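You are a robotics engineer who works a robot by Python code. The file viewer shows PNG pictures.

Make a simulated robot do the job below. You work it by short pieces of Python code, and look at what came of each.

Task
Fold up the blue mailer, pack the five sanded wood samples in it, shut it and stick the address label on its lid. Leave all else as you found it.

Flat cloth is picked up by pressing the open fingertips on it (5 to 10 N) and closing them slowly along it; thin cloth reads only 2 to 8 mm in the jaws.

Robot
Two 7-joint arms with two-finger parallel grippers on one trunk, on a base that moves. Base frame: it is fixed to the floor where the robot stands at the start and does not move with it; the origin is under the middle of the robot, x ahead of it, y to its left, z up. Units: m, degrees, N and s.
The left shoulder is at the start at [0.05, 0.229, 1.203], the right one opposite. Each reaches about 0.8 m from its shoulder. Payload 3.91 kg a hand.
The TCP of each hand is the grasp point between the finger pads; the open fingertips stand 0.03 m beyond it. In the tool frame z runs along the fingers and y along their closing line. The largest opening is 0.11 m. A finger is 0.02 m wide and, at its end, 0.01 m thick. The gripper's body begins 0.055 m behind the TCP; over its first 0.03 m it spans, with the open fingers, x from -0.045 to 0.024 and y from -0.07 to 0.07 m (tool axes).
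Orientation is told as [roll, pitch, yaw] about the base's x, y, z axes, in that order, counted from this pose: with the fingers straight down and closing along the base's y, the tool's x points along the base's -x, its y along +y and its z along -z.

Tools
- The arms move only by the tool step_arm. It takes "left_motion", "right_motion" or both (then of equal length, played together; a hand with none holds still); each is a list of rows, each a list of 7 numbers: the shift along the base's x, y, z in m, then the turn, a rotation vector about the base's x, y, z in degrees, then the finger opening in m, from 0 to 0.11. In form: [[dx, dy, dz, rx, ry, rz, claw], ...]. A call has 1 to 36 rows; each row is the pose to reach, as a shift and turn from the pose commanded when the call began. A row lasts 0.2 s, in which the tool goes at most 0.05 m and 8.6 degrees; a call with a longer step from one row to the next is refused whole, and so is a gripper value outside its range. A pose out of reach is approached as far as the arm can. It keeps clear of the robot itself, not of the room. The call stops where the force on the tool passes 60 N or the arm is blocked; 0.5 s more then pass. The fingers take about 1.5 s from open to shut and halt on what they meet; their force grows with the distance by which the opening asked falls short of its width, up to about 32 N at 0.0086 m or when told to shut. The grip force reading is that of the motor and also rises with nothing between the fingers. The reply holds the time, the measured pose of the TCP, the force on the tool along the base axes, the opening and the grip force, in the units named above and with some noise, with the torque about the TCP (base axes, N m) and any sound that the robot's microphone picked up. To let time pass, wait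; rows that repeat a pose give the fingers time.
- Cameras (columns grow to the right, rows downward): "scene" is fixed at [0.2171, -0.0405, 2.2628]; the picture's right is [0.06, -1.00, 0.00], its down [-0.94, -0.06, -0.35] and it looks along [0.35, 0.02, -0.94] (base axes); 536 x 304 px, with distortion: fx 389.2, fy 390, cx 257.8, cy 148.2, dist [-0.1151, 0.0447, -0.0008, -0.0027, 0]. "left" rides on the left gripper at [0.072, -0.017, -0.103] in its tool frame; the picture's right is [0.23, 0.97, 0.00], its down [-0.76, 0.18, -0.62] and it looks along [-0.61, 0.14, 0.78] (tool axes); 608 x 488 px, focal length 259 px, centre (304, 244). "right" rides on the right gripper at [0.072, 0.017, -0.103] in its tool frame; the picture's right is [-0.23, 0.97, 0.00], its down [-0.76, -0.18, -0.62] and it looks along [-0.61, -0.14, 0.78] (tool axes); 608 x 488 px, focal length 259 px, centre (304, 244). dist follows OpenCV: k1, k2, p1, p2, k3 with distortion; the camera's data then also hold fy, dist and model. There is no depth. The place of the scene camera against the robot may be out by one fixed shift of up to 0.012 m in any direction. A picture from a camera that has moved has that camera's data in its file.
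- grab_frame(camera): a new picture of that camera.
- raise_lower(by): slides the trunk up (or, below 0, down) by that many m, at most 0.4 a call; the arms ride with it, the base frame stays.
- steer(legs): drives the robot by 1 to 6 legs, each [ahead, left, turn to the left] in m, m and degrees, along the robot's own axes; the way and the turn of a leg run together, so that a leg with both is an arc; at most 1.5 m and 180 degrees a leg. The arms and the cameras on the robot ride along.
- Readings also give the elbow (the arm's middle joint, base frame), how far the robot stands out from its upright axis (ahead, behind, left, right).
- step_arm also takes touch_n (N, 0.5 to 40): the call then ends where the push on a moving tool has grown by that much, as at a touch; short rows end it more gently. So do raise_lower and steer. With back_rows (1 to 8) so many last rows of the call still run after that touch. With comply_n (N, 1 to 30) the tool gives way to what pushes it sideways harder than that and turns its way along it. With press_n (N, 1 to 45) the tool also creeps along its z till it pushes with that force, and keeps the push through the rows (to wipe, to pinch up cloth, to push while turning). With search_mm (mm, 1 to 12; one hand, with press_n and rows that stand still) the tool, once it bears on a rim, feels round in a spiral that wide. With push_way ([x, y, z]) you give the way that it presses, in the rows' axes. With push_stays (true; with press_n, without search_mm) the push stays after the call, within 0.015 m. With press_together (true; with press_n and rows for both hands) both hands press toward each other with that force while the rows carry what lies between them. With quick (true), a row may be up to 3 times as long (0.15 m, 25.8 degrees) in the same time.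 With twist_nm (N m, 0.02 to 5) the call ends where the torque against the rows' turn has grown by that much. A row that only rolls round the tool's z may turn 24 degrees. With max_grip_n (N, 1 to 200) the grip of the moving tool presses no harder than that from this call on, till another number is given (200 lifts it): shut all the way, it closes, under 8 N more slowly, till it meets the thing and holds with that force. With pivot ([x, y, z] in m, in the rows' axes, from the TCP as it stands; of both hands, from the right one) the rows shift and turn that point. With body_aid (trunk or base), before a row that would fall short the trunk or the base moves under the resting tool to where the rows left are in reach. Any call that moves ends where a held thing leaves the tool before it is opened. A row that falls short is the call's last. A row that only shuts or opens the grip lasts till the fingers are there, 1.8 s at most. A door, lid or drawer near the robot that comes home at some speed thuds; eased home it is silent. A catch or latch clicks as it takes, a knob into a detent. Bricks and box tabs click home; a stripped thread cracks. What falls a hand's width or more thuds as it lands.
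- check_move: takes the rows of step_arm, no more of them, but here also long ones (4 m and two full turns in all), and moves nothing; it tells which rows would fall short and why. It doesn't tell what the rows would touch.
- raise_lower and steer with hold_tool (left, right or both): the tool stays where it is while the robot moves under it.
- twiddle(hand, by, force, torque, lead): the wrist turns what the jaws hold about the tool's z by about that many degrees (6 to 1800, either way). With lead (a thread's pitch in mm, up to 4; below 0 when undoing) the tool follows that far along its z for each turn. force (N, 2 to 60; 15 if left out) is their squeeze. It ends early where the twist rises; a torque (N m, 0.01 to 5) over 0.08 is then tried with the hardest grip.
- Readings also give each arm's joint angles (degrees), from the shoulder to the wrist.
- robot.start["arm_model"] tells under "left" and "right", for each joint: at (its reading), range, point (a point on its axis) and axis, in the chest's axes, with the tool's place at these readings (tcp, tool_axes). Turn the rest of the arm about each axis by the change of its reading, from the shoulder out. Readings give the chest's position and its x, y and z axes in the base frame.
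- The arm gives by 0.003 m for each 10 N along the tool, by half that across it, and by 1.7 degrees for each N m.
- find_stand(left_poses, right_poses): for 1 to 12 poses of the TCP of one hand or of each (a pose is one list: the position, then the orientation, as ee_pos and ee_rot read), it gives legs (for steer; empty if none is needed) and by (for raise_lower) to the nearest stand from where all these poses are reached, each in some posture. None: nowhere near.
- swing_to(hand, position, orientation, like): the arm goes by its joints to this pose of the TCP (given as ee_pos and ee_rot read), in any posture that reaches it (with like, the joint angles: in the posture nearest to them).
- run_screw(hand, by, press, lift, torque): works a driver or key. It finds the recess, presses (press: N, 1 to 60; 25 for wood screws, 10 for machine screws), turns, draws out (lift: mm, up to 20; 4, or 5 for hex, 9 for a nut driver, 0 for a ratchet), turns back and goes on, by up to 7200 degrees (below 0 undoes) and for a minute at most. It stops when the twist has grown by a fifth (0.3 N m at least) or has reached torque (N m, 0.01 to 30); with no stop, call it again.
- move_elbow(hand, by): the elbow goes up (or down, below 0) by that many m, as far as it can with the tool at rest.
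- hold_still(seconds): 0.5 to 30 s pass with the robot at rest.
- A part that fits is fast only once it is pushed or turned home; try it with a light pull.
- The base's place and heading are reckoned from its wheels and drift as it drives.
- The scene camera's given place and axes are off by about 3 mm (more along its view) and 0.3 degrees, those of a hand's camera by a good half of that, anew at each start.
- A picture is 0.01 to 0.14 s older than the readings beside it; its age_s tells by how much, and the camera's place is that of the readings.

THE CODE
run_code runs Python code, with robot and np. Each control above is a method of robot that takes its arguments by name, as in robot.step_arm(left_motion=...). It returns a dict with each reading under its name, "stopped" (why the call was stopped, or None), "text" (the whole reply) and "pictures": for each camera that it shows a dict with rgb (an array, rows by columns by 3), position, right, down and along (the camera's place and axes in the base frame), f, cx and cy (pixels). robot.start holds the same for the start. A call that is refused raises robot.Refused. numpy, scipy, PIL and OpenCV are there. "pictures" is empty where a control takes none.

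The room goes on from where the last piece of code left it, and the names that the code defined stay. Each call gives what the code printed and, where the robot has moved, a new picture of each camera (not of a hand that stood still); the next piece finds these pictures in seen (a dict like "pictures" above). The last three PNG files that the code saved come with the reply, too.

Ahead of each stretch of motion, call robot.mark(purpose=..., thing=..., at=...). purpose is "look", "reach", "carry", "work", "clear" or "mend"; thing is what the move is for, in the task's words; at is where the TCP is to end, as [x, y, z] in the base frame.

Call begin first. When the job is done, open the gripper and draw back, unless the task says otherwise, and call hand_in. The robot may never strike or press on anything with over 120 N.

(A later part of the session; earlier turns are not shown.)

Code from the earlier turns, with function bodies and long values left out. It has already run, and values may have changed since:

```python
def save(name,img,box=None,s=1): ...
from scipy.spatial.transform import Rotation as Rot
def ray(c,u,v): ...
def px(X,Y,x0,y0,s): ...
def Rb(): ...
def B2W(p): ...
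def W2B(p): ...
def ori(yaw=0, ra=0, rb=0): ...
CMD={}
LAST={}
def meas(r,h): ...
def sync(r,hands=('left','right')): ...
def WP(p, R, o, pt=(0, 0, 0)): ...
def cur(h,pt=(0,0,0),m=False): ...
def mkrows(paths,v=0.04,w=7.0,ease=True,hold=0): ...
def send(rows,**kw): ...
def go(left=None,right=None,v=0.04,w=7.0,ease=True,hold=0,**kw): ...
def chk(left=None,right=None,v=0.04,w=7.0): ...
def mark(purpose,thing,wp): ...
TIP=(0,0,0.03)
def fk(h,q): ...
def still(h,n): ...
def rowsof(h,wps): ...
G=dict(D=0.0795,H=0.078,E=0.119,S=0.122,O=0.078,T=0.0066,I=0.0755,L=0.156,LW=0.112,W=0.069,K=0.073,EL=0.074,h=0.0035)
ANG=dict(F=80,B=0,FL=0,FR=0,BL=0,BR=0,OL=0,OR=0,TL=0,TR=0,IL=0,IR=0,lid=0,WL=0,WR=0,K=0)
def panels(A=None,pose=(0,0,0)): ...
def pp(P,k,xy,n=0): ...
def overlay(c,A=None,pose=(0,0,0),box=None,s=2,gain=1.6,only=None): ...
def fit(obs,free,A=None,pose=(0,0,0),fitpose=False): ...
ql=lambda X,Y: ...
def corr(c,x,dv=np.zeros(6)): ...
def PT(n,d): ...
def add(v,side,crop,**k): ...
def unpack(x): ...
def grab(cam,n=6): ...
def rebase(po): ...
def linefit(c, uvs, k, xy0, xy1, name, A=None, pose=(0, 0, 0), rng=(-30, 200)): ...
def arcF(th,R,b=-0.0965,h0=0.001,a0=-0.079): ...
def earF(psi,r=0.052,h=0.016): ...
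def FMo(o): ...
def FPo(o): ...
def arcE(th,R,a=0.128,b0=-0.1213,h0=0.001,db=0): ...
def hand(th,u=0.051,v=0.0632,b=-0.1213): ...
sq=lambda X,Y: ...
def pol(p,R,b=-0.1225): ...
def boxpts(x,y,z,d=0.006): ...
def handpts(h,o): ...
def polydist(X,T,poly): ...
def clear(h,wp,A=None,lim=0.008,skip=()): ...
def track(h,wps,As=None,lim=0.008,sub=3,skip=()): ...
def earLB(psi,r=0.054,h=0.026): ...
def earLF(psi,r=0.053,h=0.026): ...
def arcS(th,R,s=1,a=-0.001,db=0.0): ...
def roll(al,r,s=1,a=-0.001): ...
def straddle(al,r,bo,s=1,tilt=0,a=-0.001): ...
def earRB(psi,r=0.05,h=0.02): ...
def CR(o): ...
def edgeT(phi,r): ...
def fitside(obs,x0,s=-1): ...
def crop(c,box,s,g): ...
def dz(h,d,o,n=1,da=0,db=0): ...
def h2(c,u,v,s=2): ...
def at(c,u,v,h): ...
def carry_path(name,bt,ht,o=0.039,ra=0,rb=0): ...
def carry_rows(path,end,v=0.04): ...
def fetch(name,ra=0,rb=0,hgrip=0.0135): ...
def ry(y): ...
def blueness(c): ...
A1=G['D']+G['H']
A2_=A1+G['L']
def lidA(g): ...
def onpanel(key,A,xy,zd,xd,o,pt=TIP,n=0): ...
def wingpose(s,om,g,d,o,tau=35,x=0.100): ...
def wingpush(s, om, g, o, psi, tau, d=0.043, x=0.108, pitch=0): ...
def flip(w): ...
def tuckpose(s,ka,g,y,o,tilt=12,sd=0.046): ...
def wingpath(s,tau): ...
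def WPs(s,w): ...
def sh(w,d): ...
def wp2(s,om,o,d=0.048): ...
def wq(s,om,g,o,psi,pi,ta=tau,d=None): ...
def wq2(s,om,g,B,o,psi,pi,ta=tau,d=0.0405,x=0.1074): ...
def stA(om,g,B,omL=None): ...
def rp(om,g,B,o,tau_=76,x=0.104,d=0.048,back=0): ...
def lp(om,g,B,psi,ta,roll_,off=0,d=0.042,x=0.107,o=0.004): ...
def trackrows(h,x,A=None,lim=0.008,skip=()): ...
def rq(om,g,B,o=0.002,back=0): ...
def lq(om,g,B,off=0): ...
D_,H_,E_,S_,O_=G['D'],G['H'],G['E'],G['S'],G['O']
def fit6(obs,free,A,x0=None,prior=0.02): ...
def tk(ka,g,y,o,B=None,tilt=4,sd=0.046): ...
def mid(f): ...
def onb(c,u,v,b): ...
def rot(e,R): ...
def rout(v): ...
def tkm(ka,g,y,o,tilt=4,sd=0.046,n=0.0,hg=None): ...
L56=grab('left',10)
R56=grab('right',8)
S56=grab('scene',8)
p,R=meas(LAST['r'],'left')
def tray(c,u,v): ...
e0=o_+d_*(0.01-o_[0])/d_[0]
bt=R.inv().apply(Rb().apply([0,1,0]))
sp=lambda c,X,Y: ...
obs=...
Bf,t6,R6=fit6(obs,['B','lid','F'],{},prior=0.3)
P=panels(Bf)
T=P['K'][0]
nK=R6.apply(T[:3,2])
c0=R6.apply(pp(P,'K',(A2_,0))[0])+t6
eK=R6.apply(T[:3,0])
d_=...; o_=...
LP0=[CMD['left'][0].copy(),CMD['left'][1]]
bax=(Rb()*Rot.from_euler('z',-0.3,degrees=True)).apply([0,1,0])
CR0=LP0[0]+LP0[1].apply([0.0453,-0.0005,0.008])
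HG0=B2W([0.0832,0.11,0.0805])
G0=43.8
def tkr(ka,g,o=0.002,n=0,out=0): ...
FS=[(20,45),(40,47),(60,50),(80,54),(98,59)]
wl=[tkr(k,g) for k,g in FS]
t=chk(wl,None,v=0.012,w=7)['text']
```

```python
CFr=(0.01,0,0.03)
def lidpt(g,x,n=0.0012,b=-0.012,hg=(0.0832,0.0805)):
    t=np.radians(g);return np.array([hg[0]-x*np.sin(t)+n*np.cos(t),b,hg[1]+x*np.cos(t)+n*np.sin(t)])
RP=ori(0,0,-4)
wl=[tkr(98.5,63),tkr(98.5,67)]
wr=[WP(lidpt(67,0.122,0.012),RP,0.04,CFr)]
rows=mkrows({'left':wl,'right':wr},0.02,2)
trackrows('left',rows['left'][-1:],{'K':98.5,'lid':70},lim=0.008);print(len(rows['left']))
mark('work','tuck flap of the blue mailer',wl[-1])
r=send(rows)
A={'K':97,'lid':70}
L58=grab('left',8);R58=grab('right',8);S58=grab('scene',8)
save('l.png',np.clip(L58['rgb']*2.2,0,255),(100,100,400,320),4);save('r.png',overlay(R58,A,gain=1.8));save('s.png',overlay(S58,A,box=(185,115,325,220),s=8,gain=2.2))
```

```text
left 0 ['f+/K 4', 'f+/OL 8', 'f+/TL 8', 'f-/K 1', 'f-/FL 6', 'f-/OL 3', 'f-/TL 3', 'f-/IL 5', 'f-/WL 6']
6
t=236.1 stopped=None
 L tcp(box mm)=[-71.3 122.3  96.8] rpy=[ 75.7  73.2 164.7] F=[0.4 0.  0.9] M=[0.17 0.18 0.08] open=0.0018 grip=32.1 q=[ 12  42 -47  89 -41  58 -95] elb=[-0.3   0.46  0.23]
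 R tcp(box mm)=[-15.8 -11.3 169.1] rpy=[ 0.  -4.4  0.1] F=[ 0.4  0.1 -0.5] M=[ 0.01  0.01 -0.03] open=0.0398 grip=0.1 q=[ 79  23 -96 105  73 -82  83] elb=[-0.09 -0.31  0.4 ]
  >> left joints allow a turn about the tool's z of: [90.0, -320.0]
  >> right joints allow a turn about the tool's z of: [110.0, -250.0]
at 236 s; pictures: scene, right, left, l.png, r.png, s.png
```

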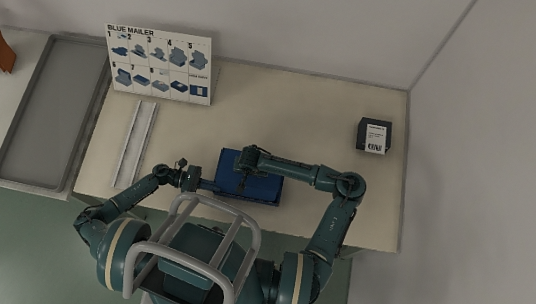

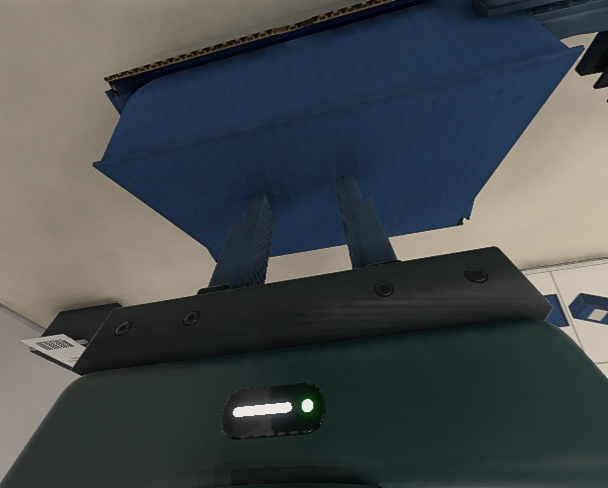

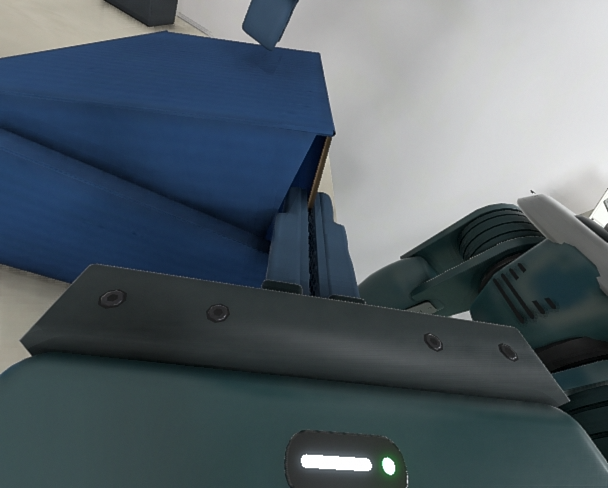

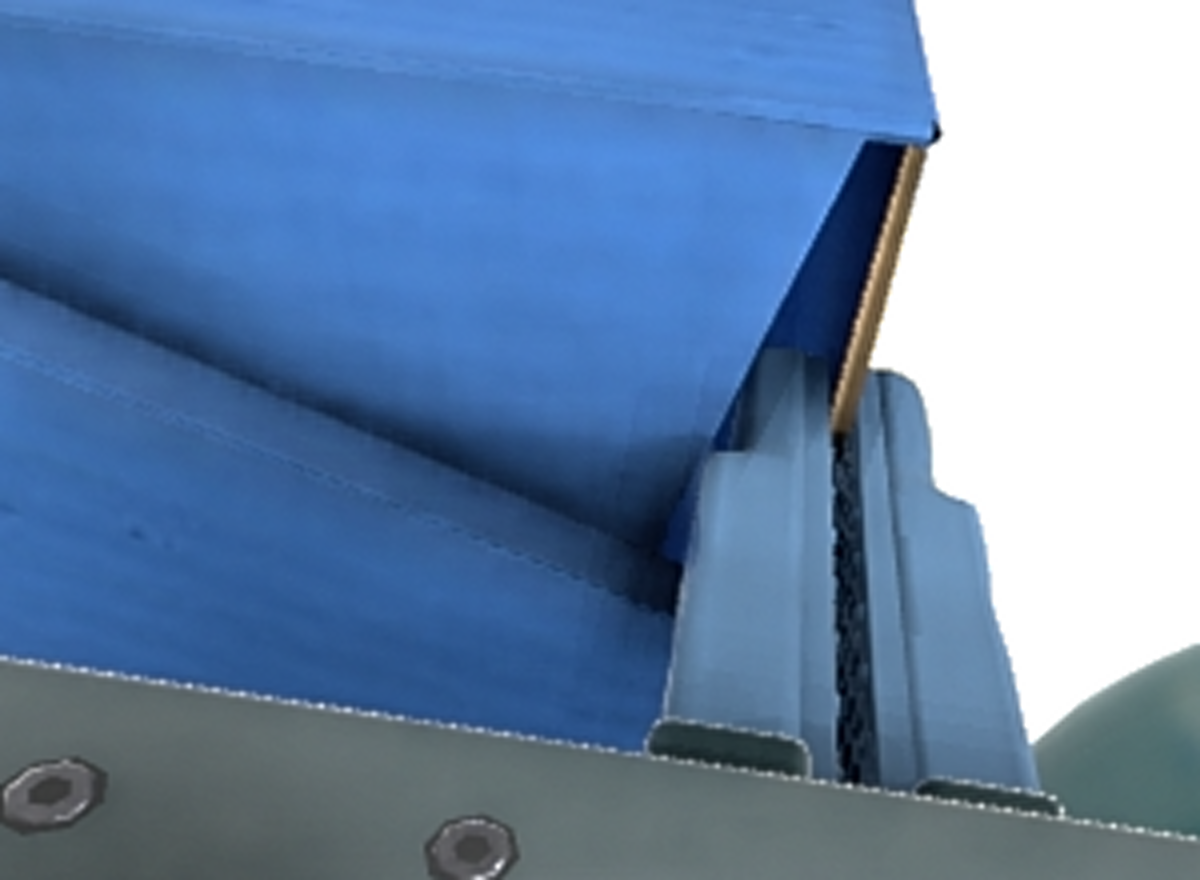

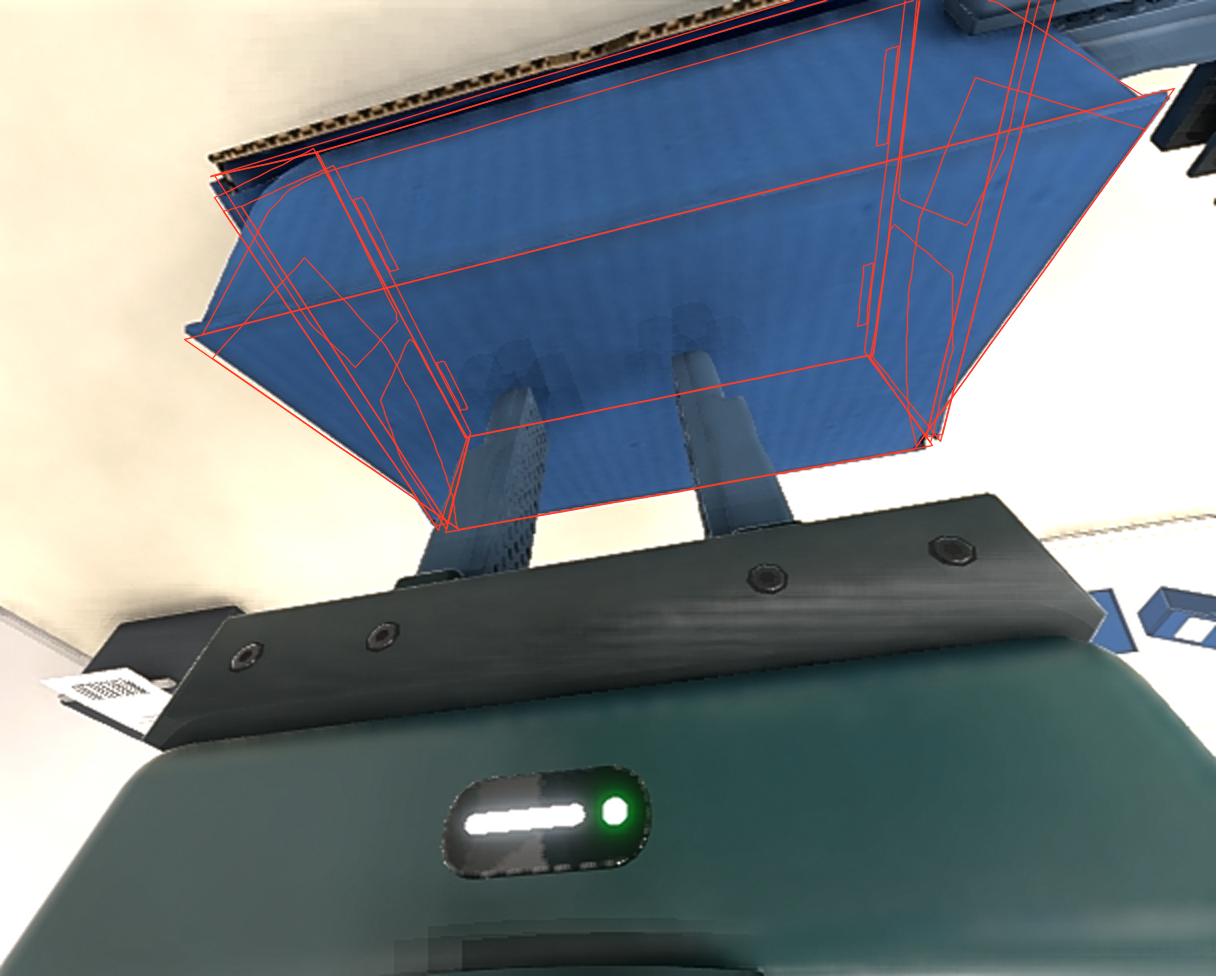

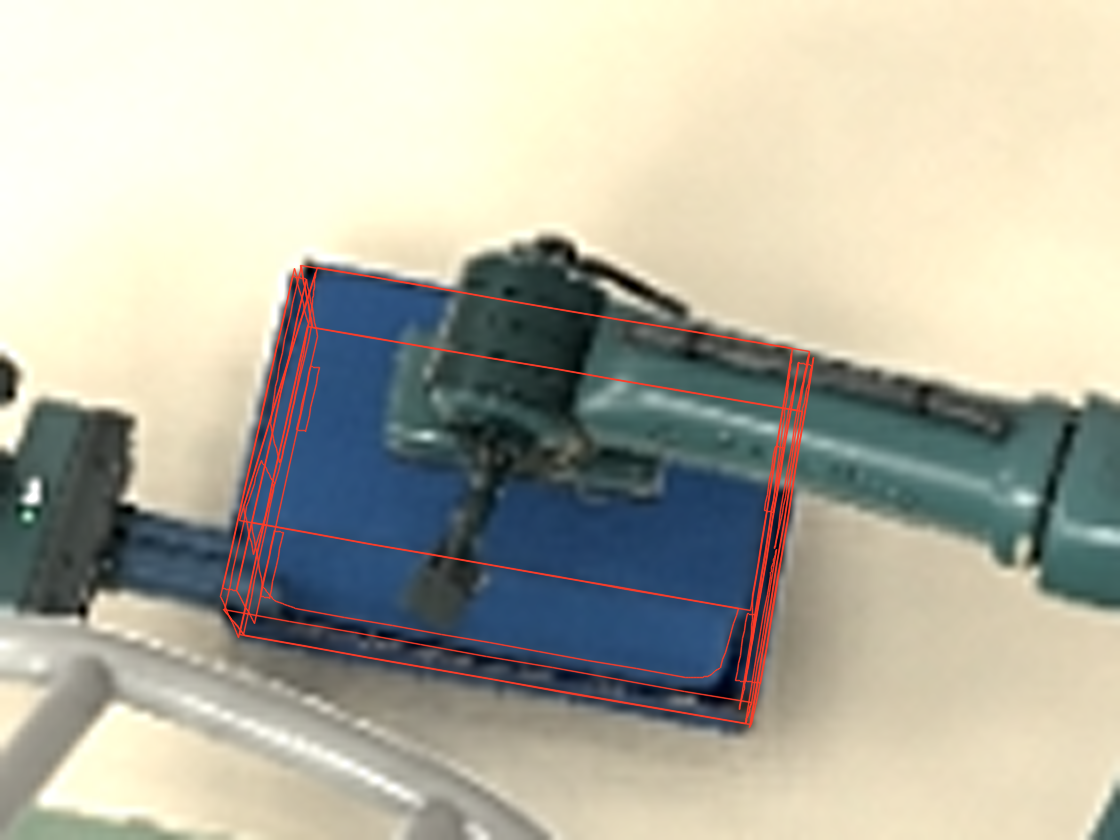

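```python
wr=WP(lidpt(67,0.122,0.0002),RP,0.04,CFr)
mark('reach','lid of the blue mailer',wr)
r=go(None,[wr],v=0.008)
wl=[tkr(98.5,67,0.0055,0.0015),tkr(98.5,67,0.009,0.0035),tkr(98.5,66.8,0.011,0.0045),tkr(98.5,66.6,0.011,0.0045,0.008),tkr(98.5,66,0.011,0.0045,0.028),tkr(98.5,65,0.011,0.0045,0.05),tkr(98.5,64.5,0.011,0.0045,0.06)]
mark('clear','tuck flap of the blue mailer',wl[-1])
r=send({'left':rowsof('left',wl)})
A={'K':94,'lid':70}
L59=grab('left',8);R59=grab('right',8)
save('l.png',np.clip(L59['rgb']*2.2,0,255),(100,60,400,300),4);save('r.png',overlay(R59,A,gain=1.8))
```

```text
t=236.9 stopped=None
 L tcp(box mm)=[-71.3 122.3  96.6] rpy=[ 75.7  73.2 164.7] F=[ 0.7 -0.2  0.3] M=[0.11 0.17 0.08] open=0.0018 grip=31.6 q=[ 12  42 -47  88 -41  58 -95] elb=[-0.3   0.46  0.23]
 R tcp(box mm)=[-19.5 -12.9 160.4] rpy=[-0.1 -4.1  0.2] F=[ 1.2 -0.2  2.9] M=[ 0.07  0.02 -0.07] open=0.0398 grip=0.1 q=[ 78  23 -96 104  72 -82  83] elb=[-0.09 -0.3   0.4 ]
  >> right joints allow a turn about the tool's z of: [110.0, -260.0]
t=238.8 stopped=None
 L tcp(box mm)=[-76.5 181.9 107.6] rpy=[ 78.1  71.2 167.2] F=[ 0.6  0.9 -0.9] M=[-0.05  0.   -0.02] open=0.0106 grip=0.1 q=[ 10  49 -43  88 -36  65 -96] elb=[-0.32  0.48  0.25]
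 R tcp(box mm)=[-19.4 -13.1 159.6] rpy=[-0.  -4.   0.1] F=[0.4 1.3 1.5] M=[0.05 0.03 0.01] open=0.0401 grip=0.1 q=[ 78  23 -96 104  72 -82  83] elb=[-0.09 -0.3   0.4 ]
  >> left joints allow a turn about the tool's z of: [90.0, -320.0]
at 239 s; pictures: scene, right, left, l.png, r.png
```

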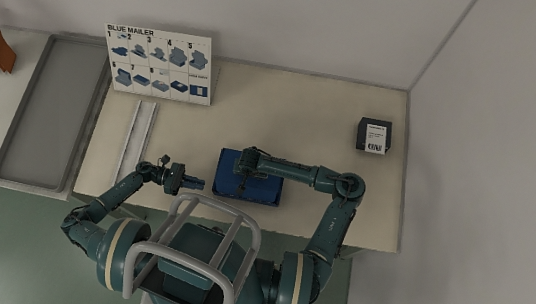

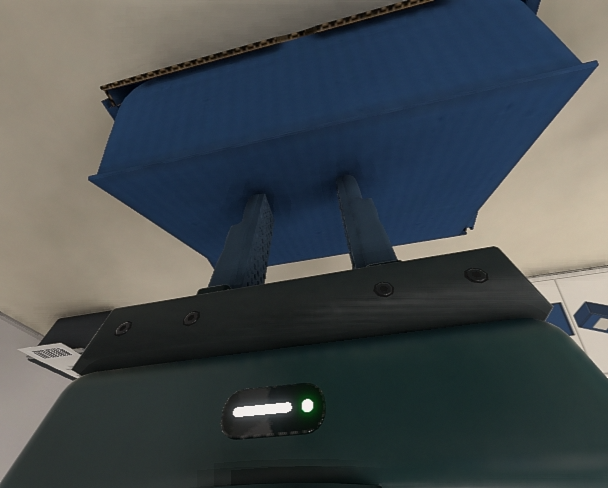

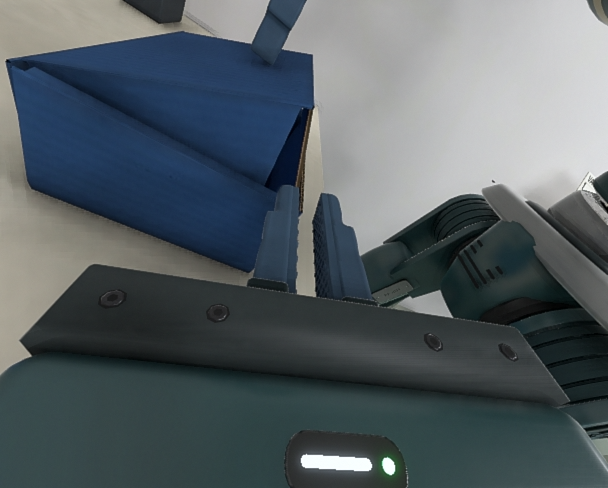

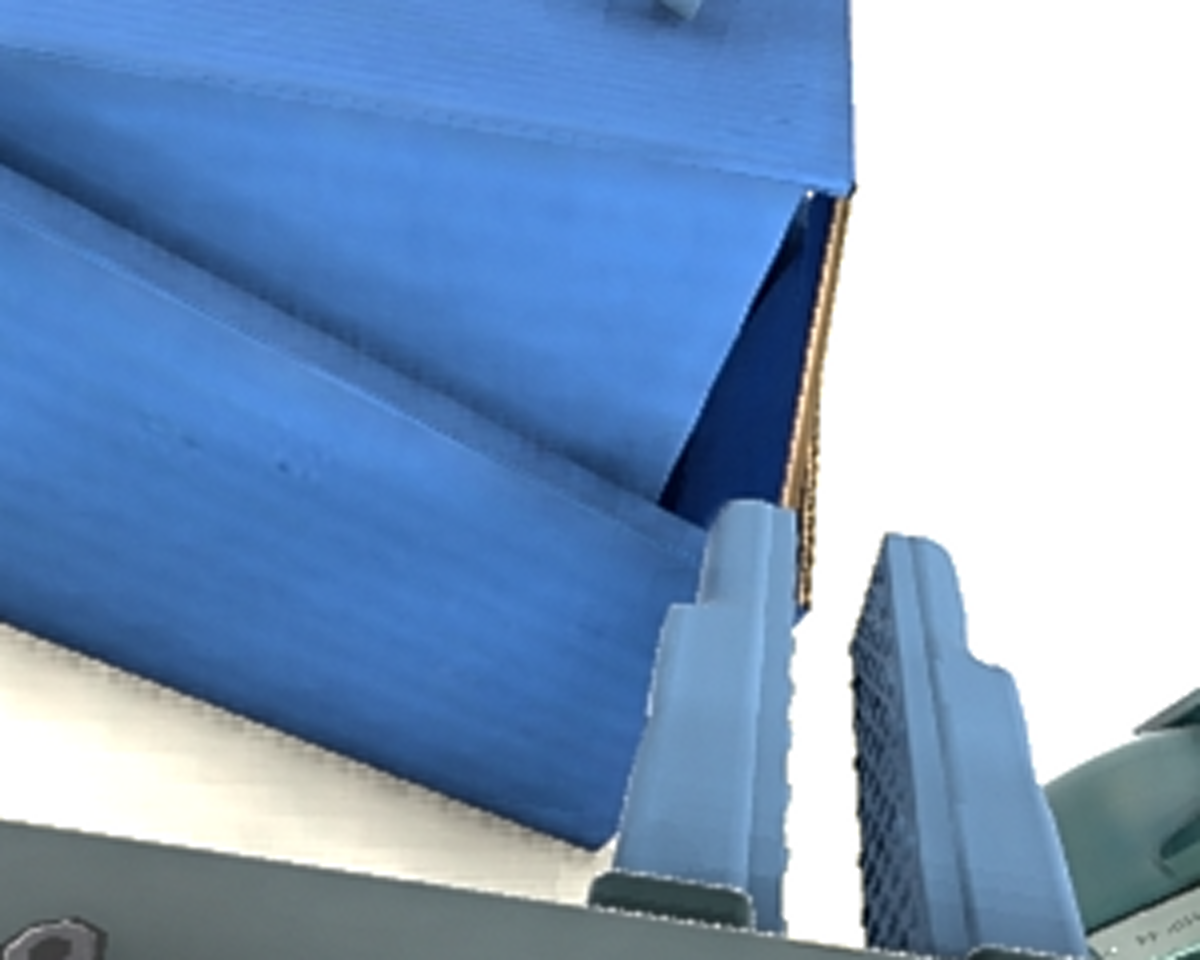

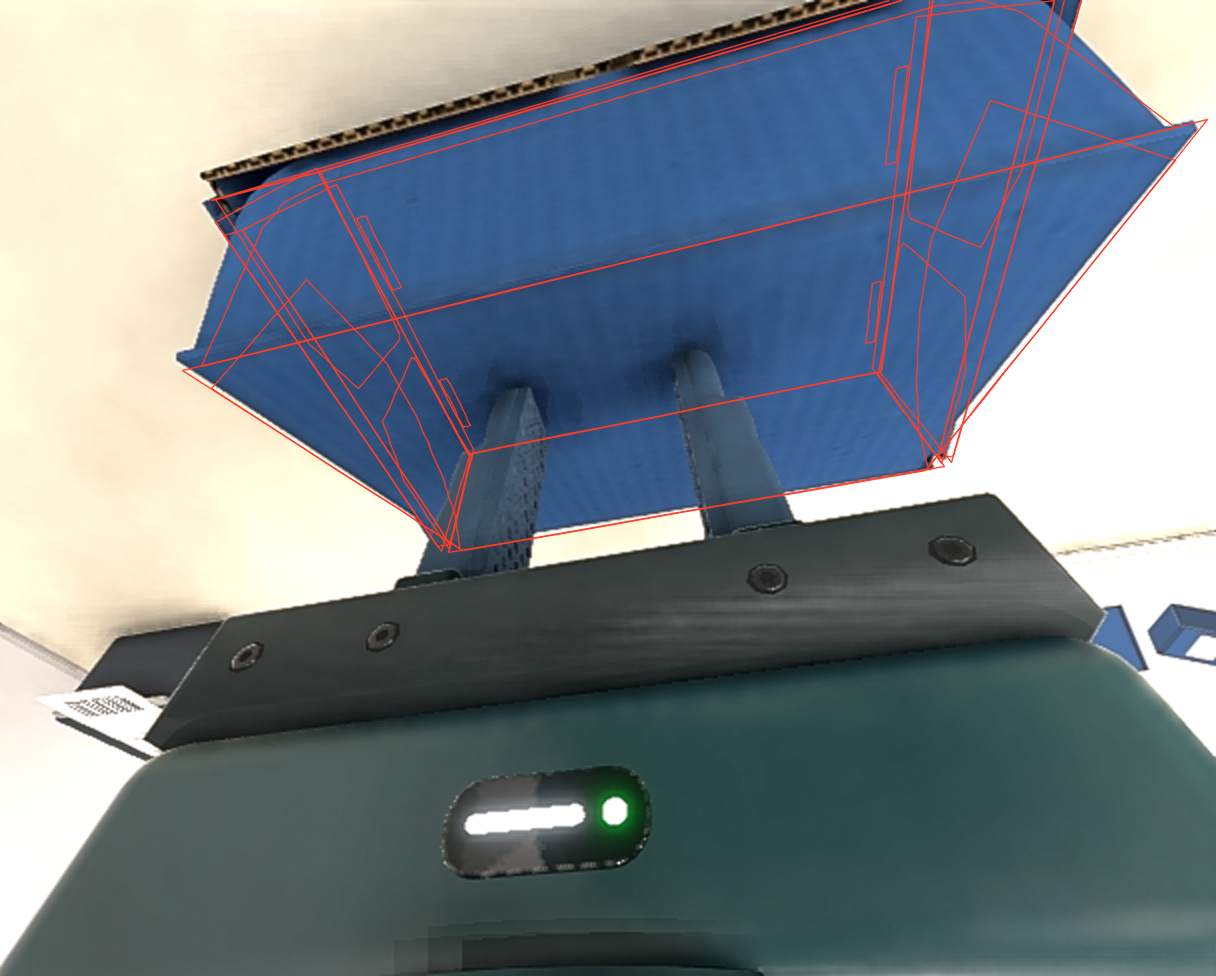

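```python
wr=[WP(lidpt(g,0.122,0.0002),RP,0.04,CFr) for g in (73,79,85,90)]
mark('work','lid of the blue mailer',wr[-1])
r=go(None,wr,v=0.007,touch_n=20)
A={'K':88,'lid':93,'WL':90,'WR':90}
L60=grab('left',8);R60=grab('right',8)
save('l.png',overlay(L60,A,gain=2.2,box=(0,0,400,320),s=3));save('r.png',overlay(R60,A,gain=1.8))
```

```text
t=241.3 stopped=None
 L tcp(box mm)=[-76.6 181.8 107.6] rpy=[ 78.1  71.3 167.2] F=[-0.1 -0.6  0. ] M=[ 0.   -0.01  0.02] open=0.0106 grip=0.0 q=[ 10  48 -43  87 -36  65 -97] elb=[-0.32  0.48  0.25]
 R tcp(box mm)=[-29.8 -12.1 111.5] rpy=[-0.2 -3.9  0.1] F=[1.3 0.1 3.2] M=[ 0.07 -0.01 -0.03] open=0.0400 grip=0.1 q=[  72   22 -100  102   66  -78   84] elb=[-0.09 -0.3   0.37]
  >> right joints allow a turn about the tool's z of: [130.0, -260.0]
at 241 s; pictures: scene, right, l.png, r.png
```

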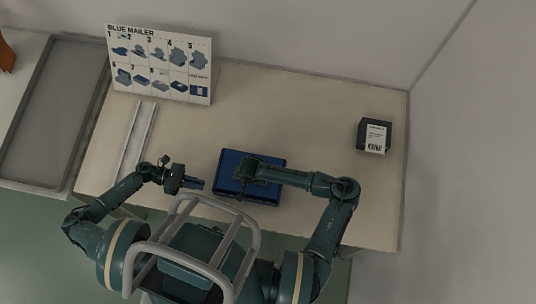

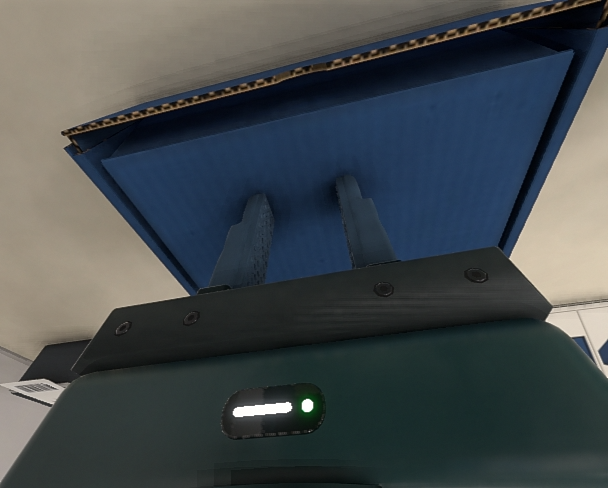

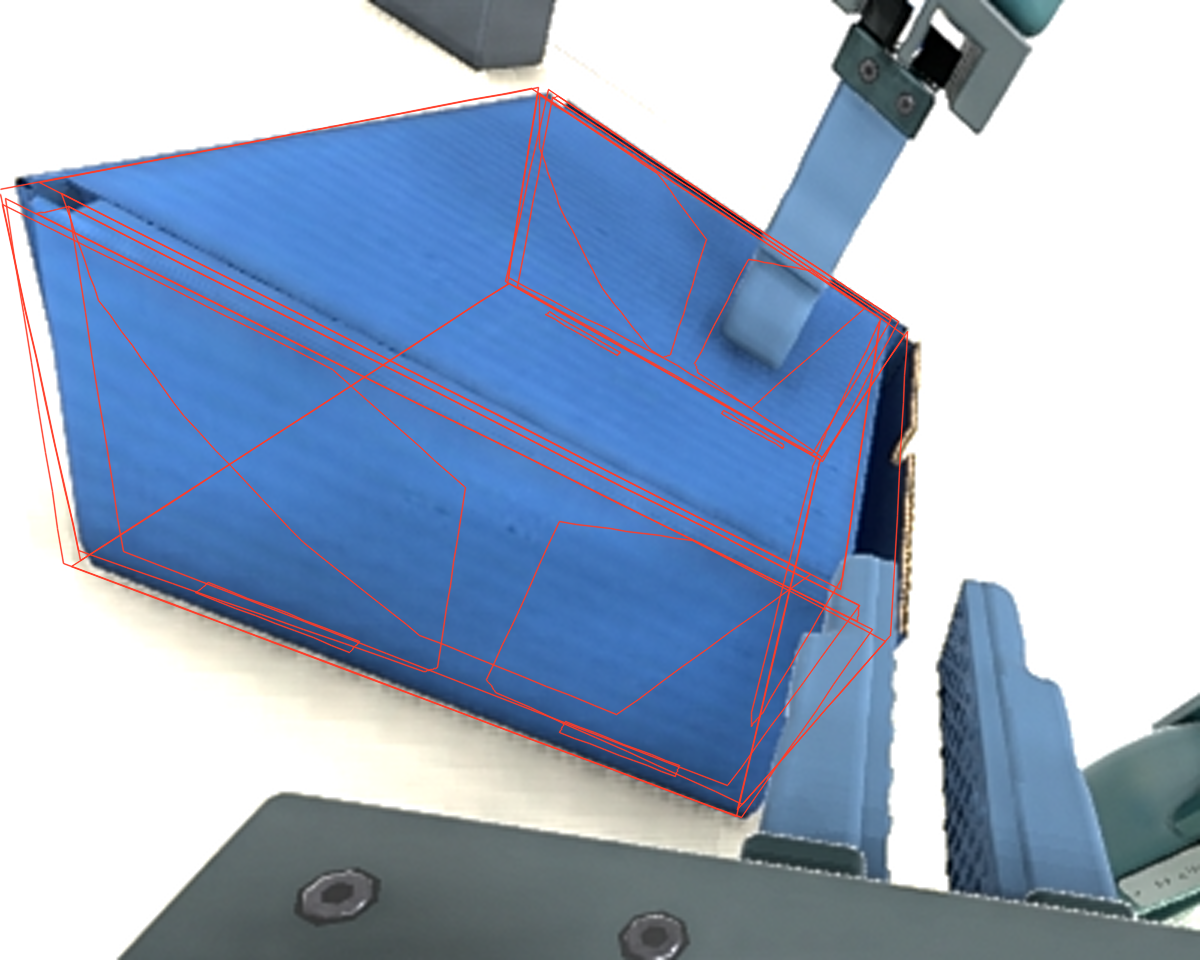

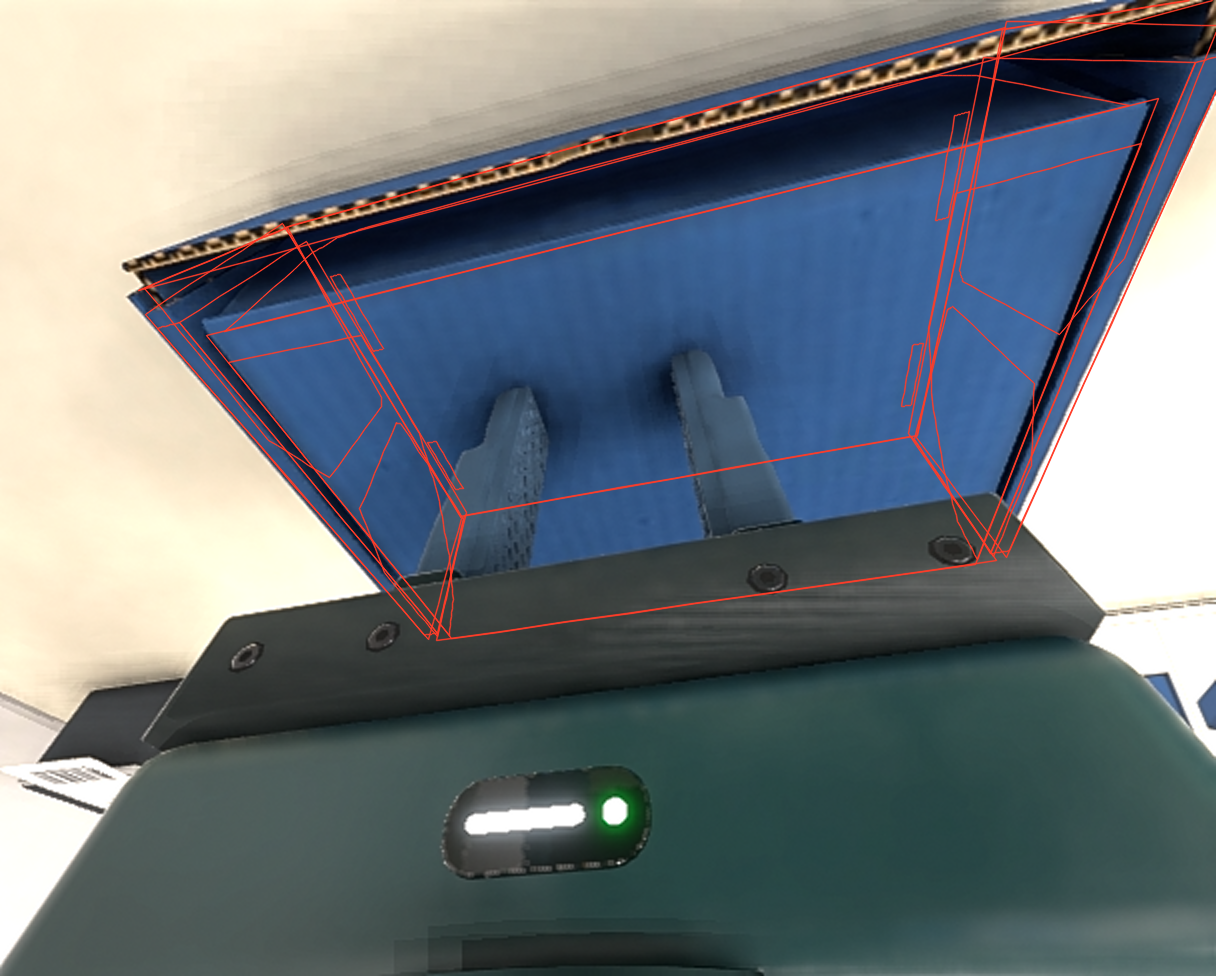

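```python
S60=grab('scene',10)
h3=lambda c,u,v:h2(c,u,v,3)
obs=[('F',(-D_-H_,-E_),0,h2(R60,128,267)),('OR',(-.0805,-S_-O_),-.0006,h2(R60,130,296)),('lid',(A2_,-.1134),-.0008,h2(R60,203,322)),('lid',(A2_,.1134),-.0008,h2(R60,1149,102)),
('F',(-D_-H_,E_),0,h3(L60,903,637)),('F',(-D_-H_,-E_),0,h3(L60,917,347)),('OL',(.0805,S_),-.0012,h3(L60,85,556)),('OL',(-.0805,S_),-.0012,h3(L60,745,815)),('B',(D_+H_,E_),0,h3(L60,22,183)),('B',(D_+H_,-E_),-0.001,h3(L60,545,96))]
Bf,t6,R6=fit6(obs,['B','lid','F'],{'lid':93},prior=np.array([0.1,0.1,1,3,3,0.1]))
rebase((t6[0],t6[1],np.degrees(R6.as_rotvec()[2])))
ANG.update({'B':Bf['B'],'F':Bf['F'],'lid':Bf['lid'],'K':86,'WL':89,'WR':89})
save('l.png',overlay(L60,gain=2.2,box=(0,0,400,320),s=3,only=('F','B','lid','OL','OR')));save('r.png',overlay(R60,gain=1.8,only=('F','B','lid','OL','OR')));save('s.png',overlay(S60,box=(185,115,325,220),s=8,gain=2.2,only=('F','B','lid','OL','OR')))
```

```text
{'B': 85.5, 'lid': 94.8, 'F': 84.6} t mm [-3.  -1.6 -1.2] rot [ 0.83 -0.2  -0.56] res [-2.2  0.1  0.1 -1.1 -1.4  0.6 -0.9 -1.4 -0.8 -0.9 -1.5 -1.7 -2.6  1.7
  0.6  1.6 -1.3 -0.3 -0.4  0.3]
{'C': array([0.6179, 0.0105, 0.799 ]), 'yaw': np.float64(-7.263153662663948)}
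at 241 s; pictures: l.png, r.png, s.png
```

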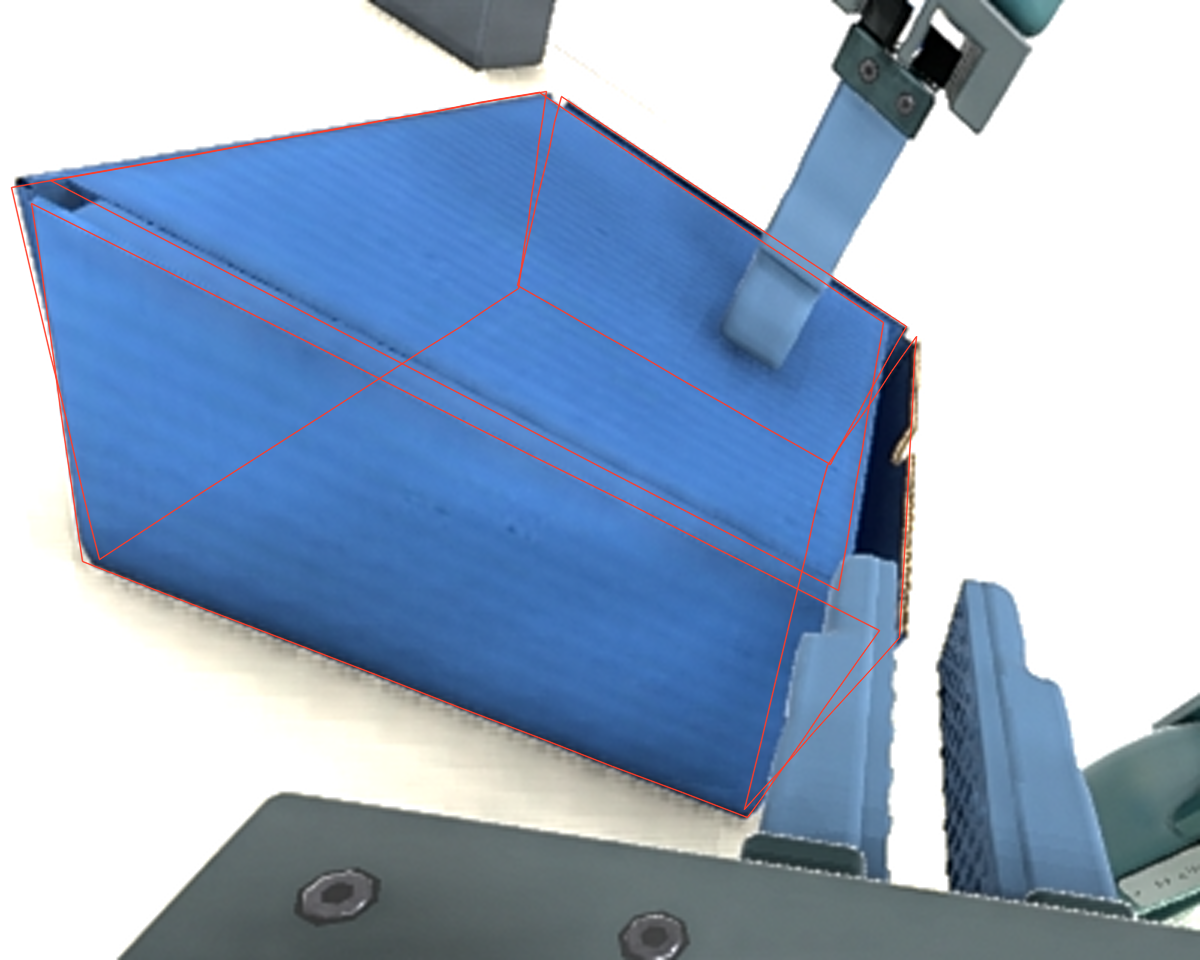

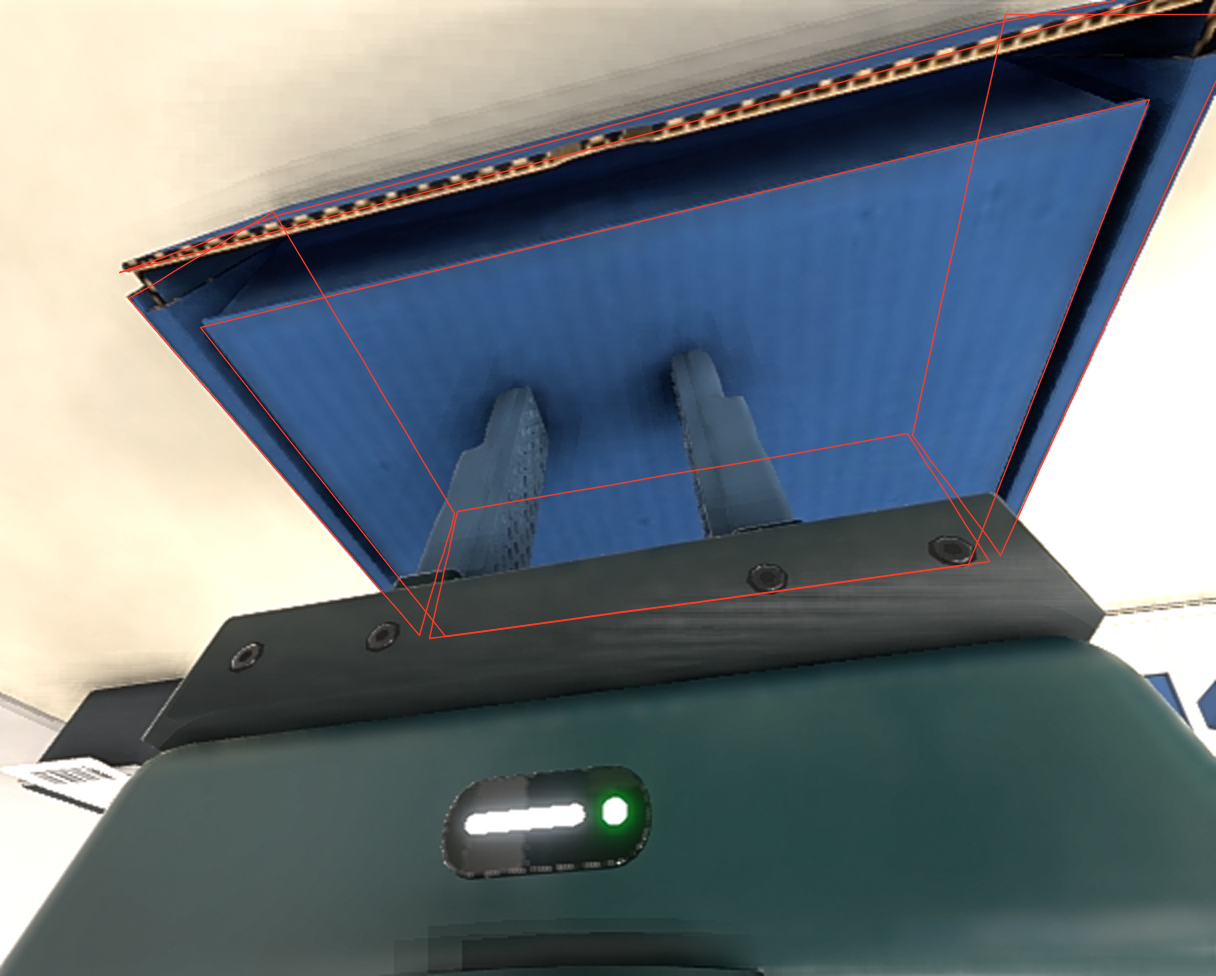

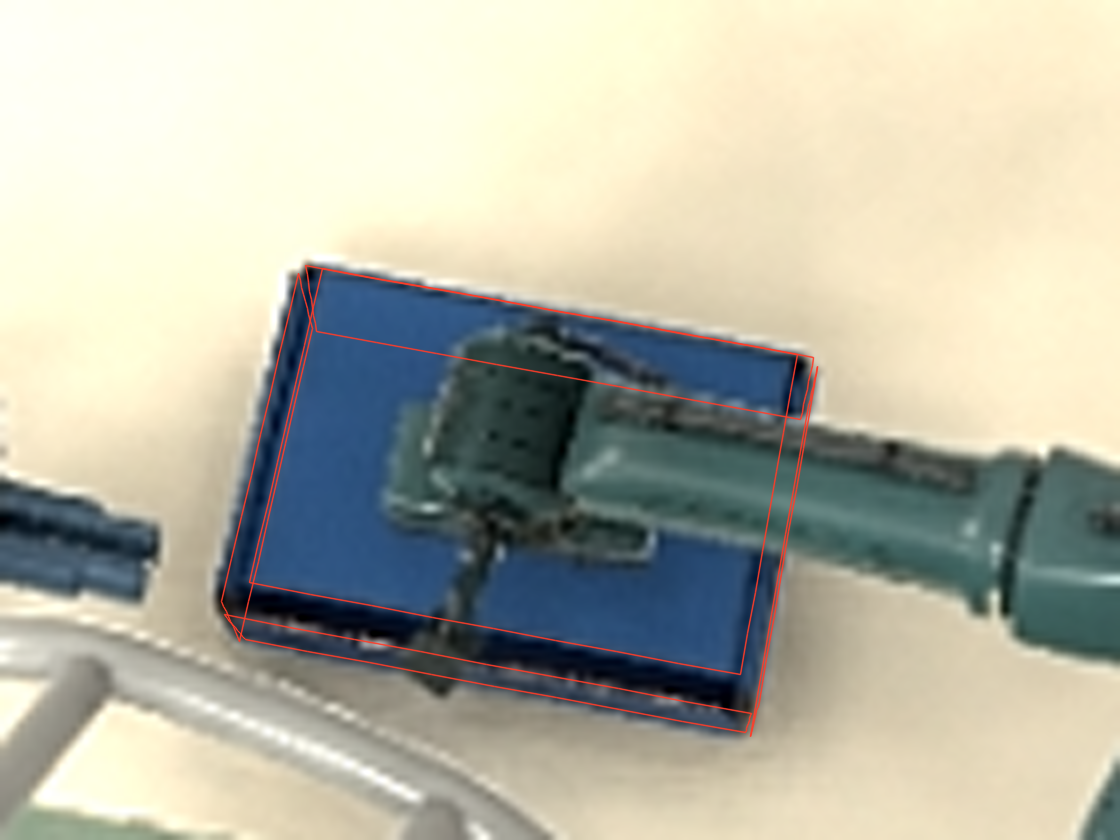

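```python
RLf=ori(90,-65,0);of=0.004
pl=[WP([-0.10,0.15,0.088],Rot.from_euler('y',7,degrees=True)*ori(90,-74,0),0.007,TIP),WP([-0.106,0.125,0.069],RLf,of,TIP),WP([-0.105,0.097,0.064],RLf,of,TIP)]
x=mkrows({'left':pl},0.018,6)['left'];trackrows('left',x,lim=0.012)
t=robot.check_move(left_motion=np.round(x,5).tolist())['text'];print(len(x),t)
if 'every row' in t:
    mark('reach','front wall of the blue mailer',pl[-1])
    r=send({'left':x})
    Rc0=[CMD['right'][0].copy(),CMD['right'][1],0.04]
    mark('work','lid of the blue mailer',sh(Rc0,[0,0,-0.005]))
    r=send(still('right',4),press_n=9,push_way=[0,0,-1])
    print(cur('right',CFr,True))
    L61=grab('left',8);R61=grab('right',8)
    save('l.png',overlay(L61,gain=2.2,only=('F','B','lid','OL','OR')));save('r.png',overlay(R61,gain=1.8,only=('F','B','lid','OL','OR')))
```

```text
left 5 ['f-/F 8', 'f-/FL 8']
left 6 ['f-/F 7', 'f-/FL 8', 'f-/OL 11']
left 7 ['f-/F 3', 'f-/FL 3', 'f-/OL 8', 'f-/TL 12']
8 every row is in reach
t=243.3 stopped=None
 L tcp(box mm)=[-104.9  122.    77.3] rpy=[ 0.4 65.5 90.2] F=[ 0.4 -0.7  0.5] M=[-0.01 -0.01  0.  ] open=0.0033 grip=0.1 q=[ 12  51 -53 104 -65  42 -90] elb=[-0.31  0.48  0.27]
 R tcp(box mm)=[-26.7 -10.7 111.1] rpy=[-0.4 -3.9  0.6] F=[ 0.4 -0.6  1.8] M=[0.   0.   0.02] open=0.0400 grip=0.1 q=[  72   22 -100  102   66  -78   84] elb=[-0.09 -0.3   0.37]
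  >> left joints allow a turn about the tool's z of: [80.0, -340.0]
t=244.4 stopped=None
 L tcp(box mm)=[-105.   123.9   76.7] rpy=[ 0.4 65.5 90.2] F=[0.1 0.  1. ] M=[ 0.   -0.01 -0.01] open=0.0033 grip=0.0 q=[ 12  51 -53 104 -65  42 -90] elb=[-0.31  0.49  0.26]
 R tcp(box mm)=[-26.5 -10.5 108.8] rpy=[-0.2 -4.1  0.7] F=[-0.5  0.7  9.3] M=[0.09 0.1  0.  ] open=0.0399 grip=0.1 q=[  72   22 -100  102   66  -77   84] elb=[-0.09 -0.3   0.37]
  >> left_mean force: [0.19, 0.35, 0.03]
  >> right_mean force: [-0.01, 0.59, 4.78]
  >> right joints allow a turn about the tool's z of: [140.0, -260.0]
[-0.0343 -0.0107  0.0782]
at 244 s; pictures: scene, left, l.png, r.png
```

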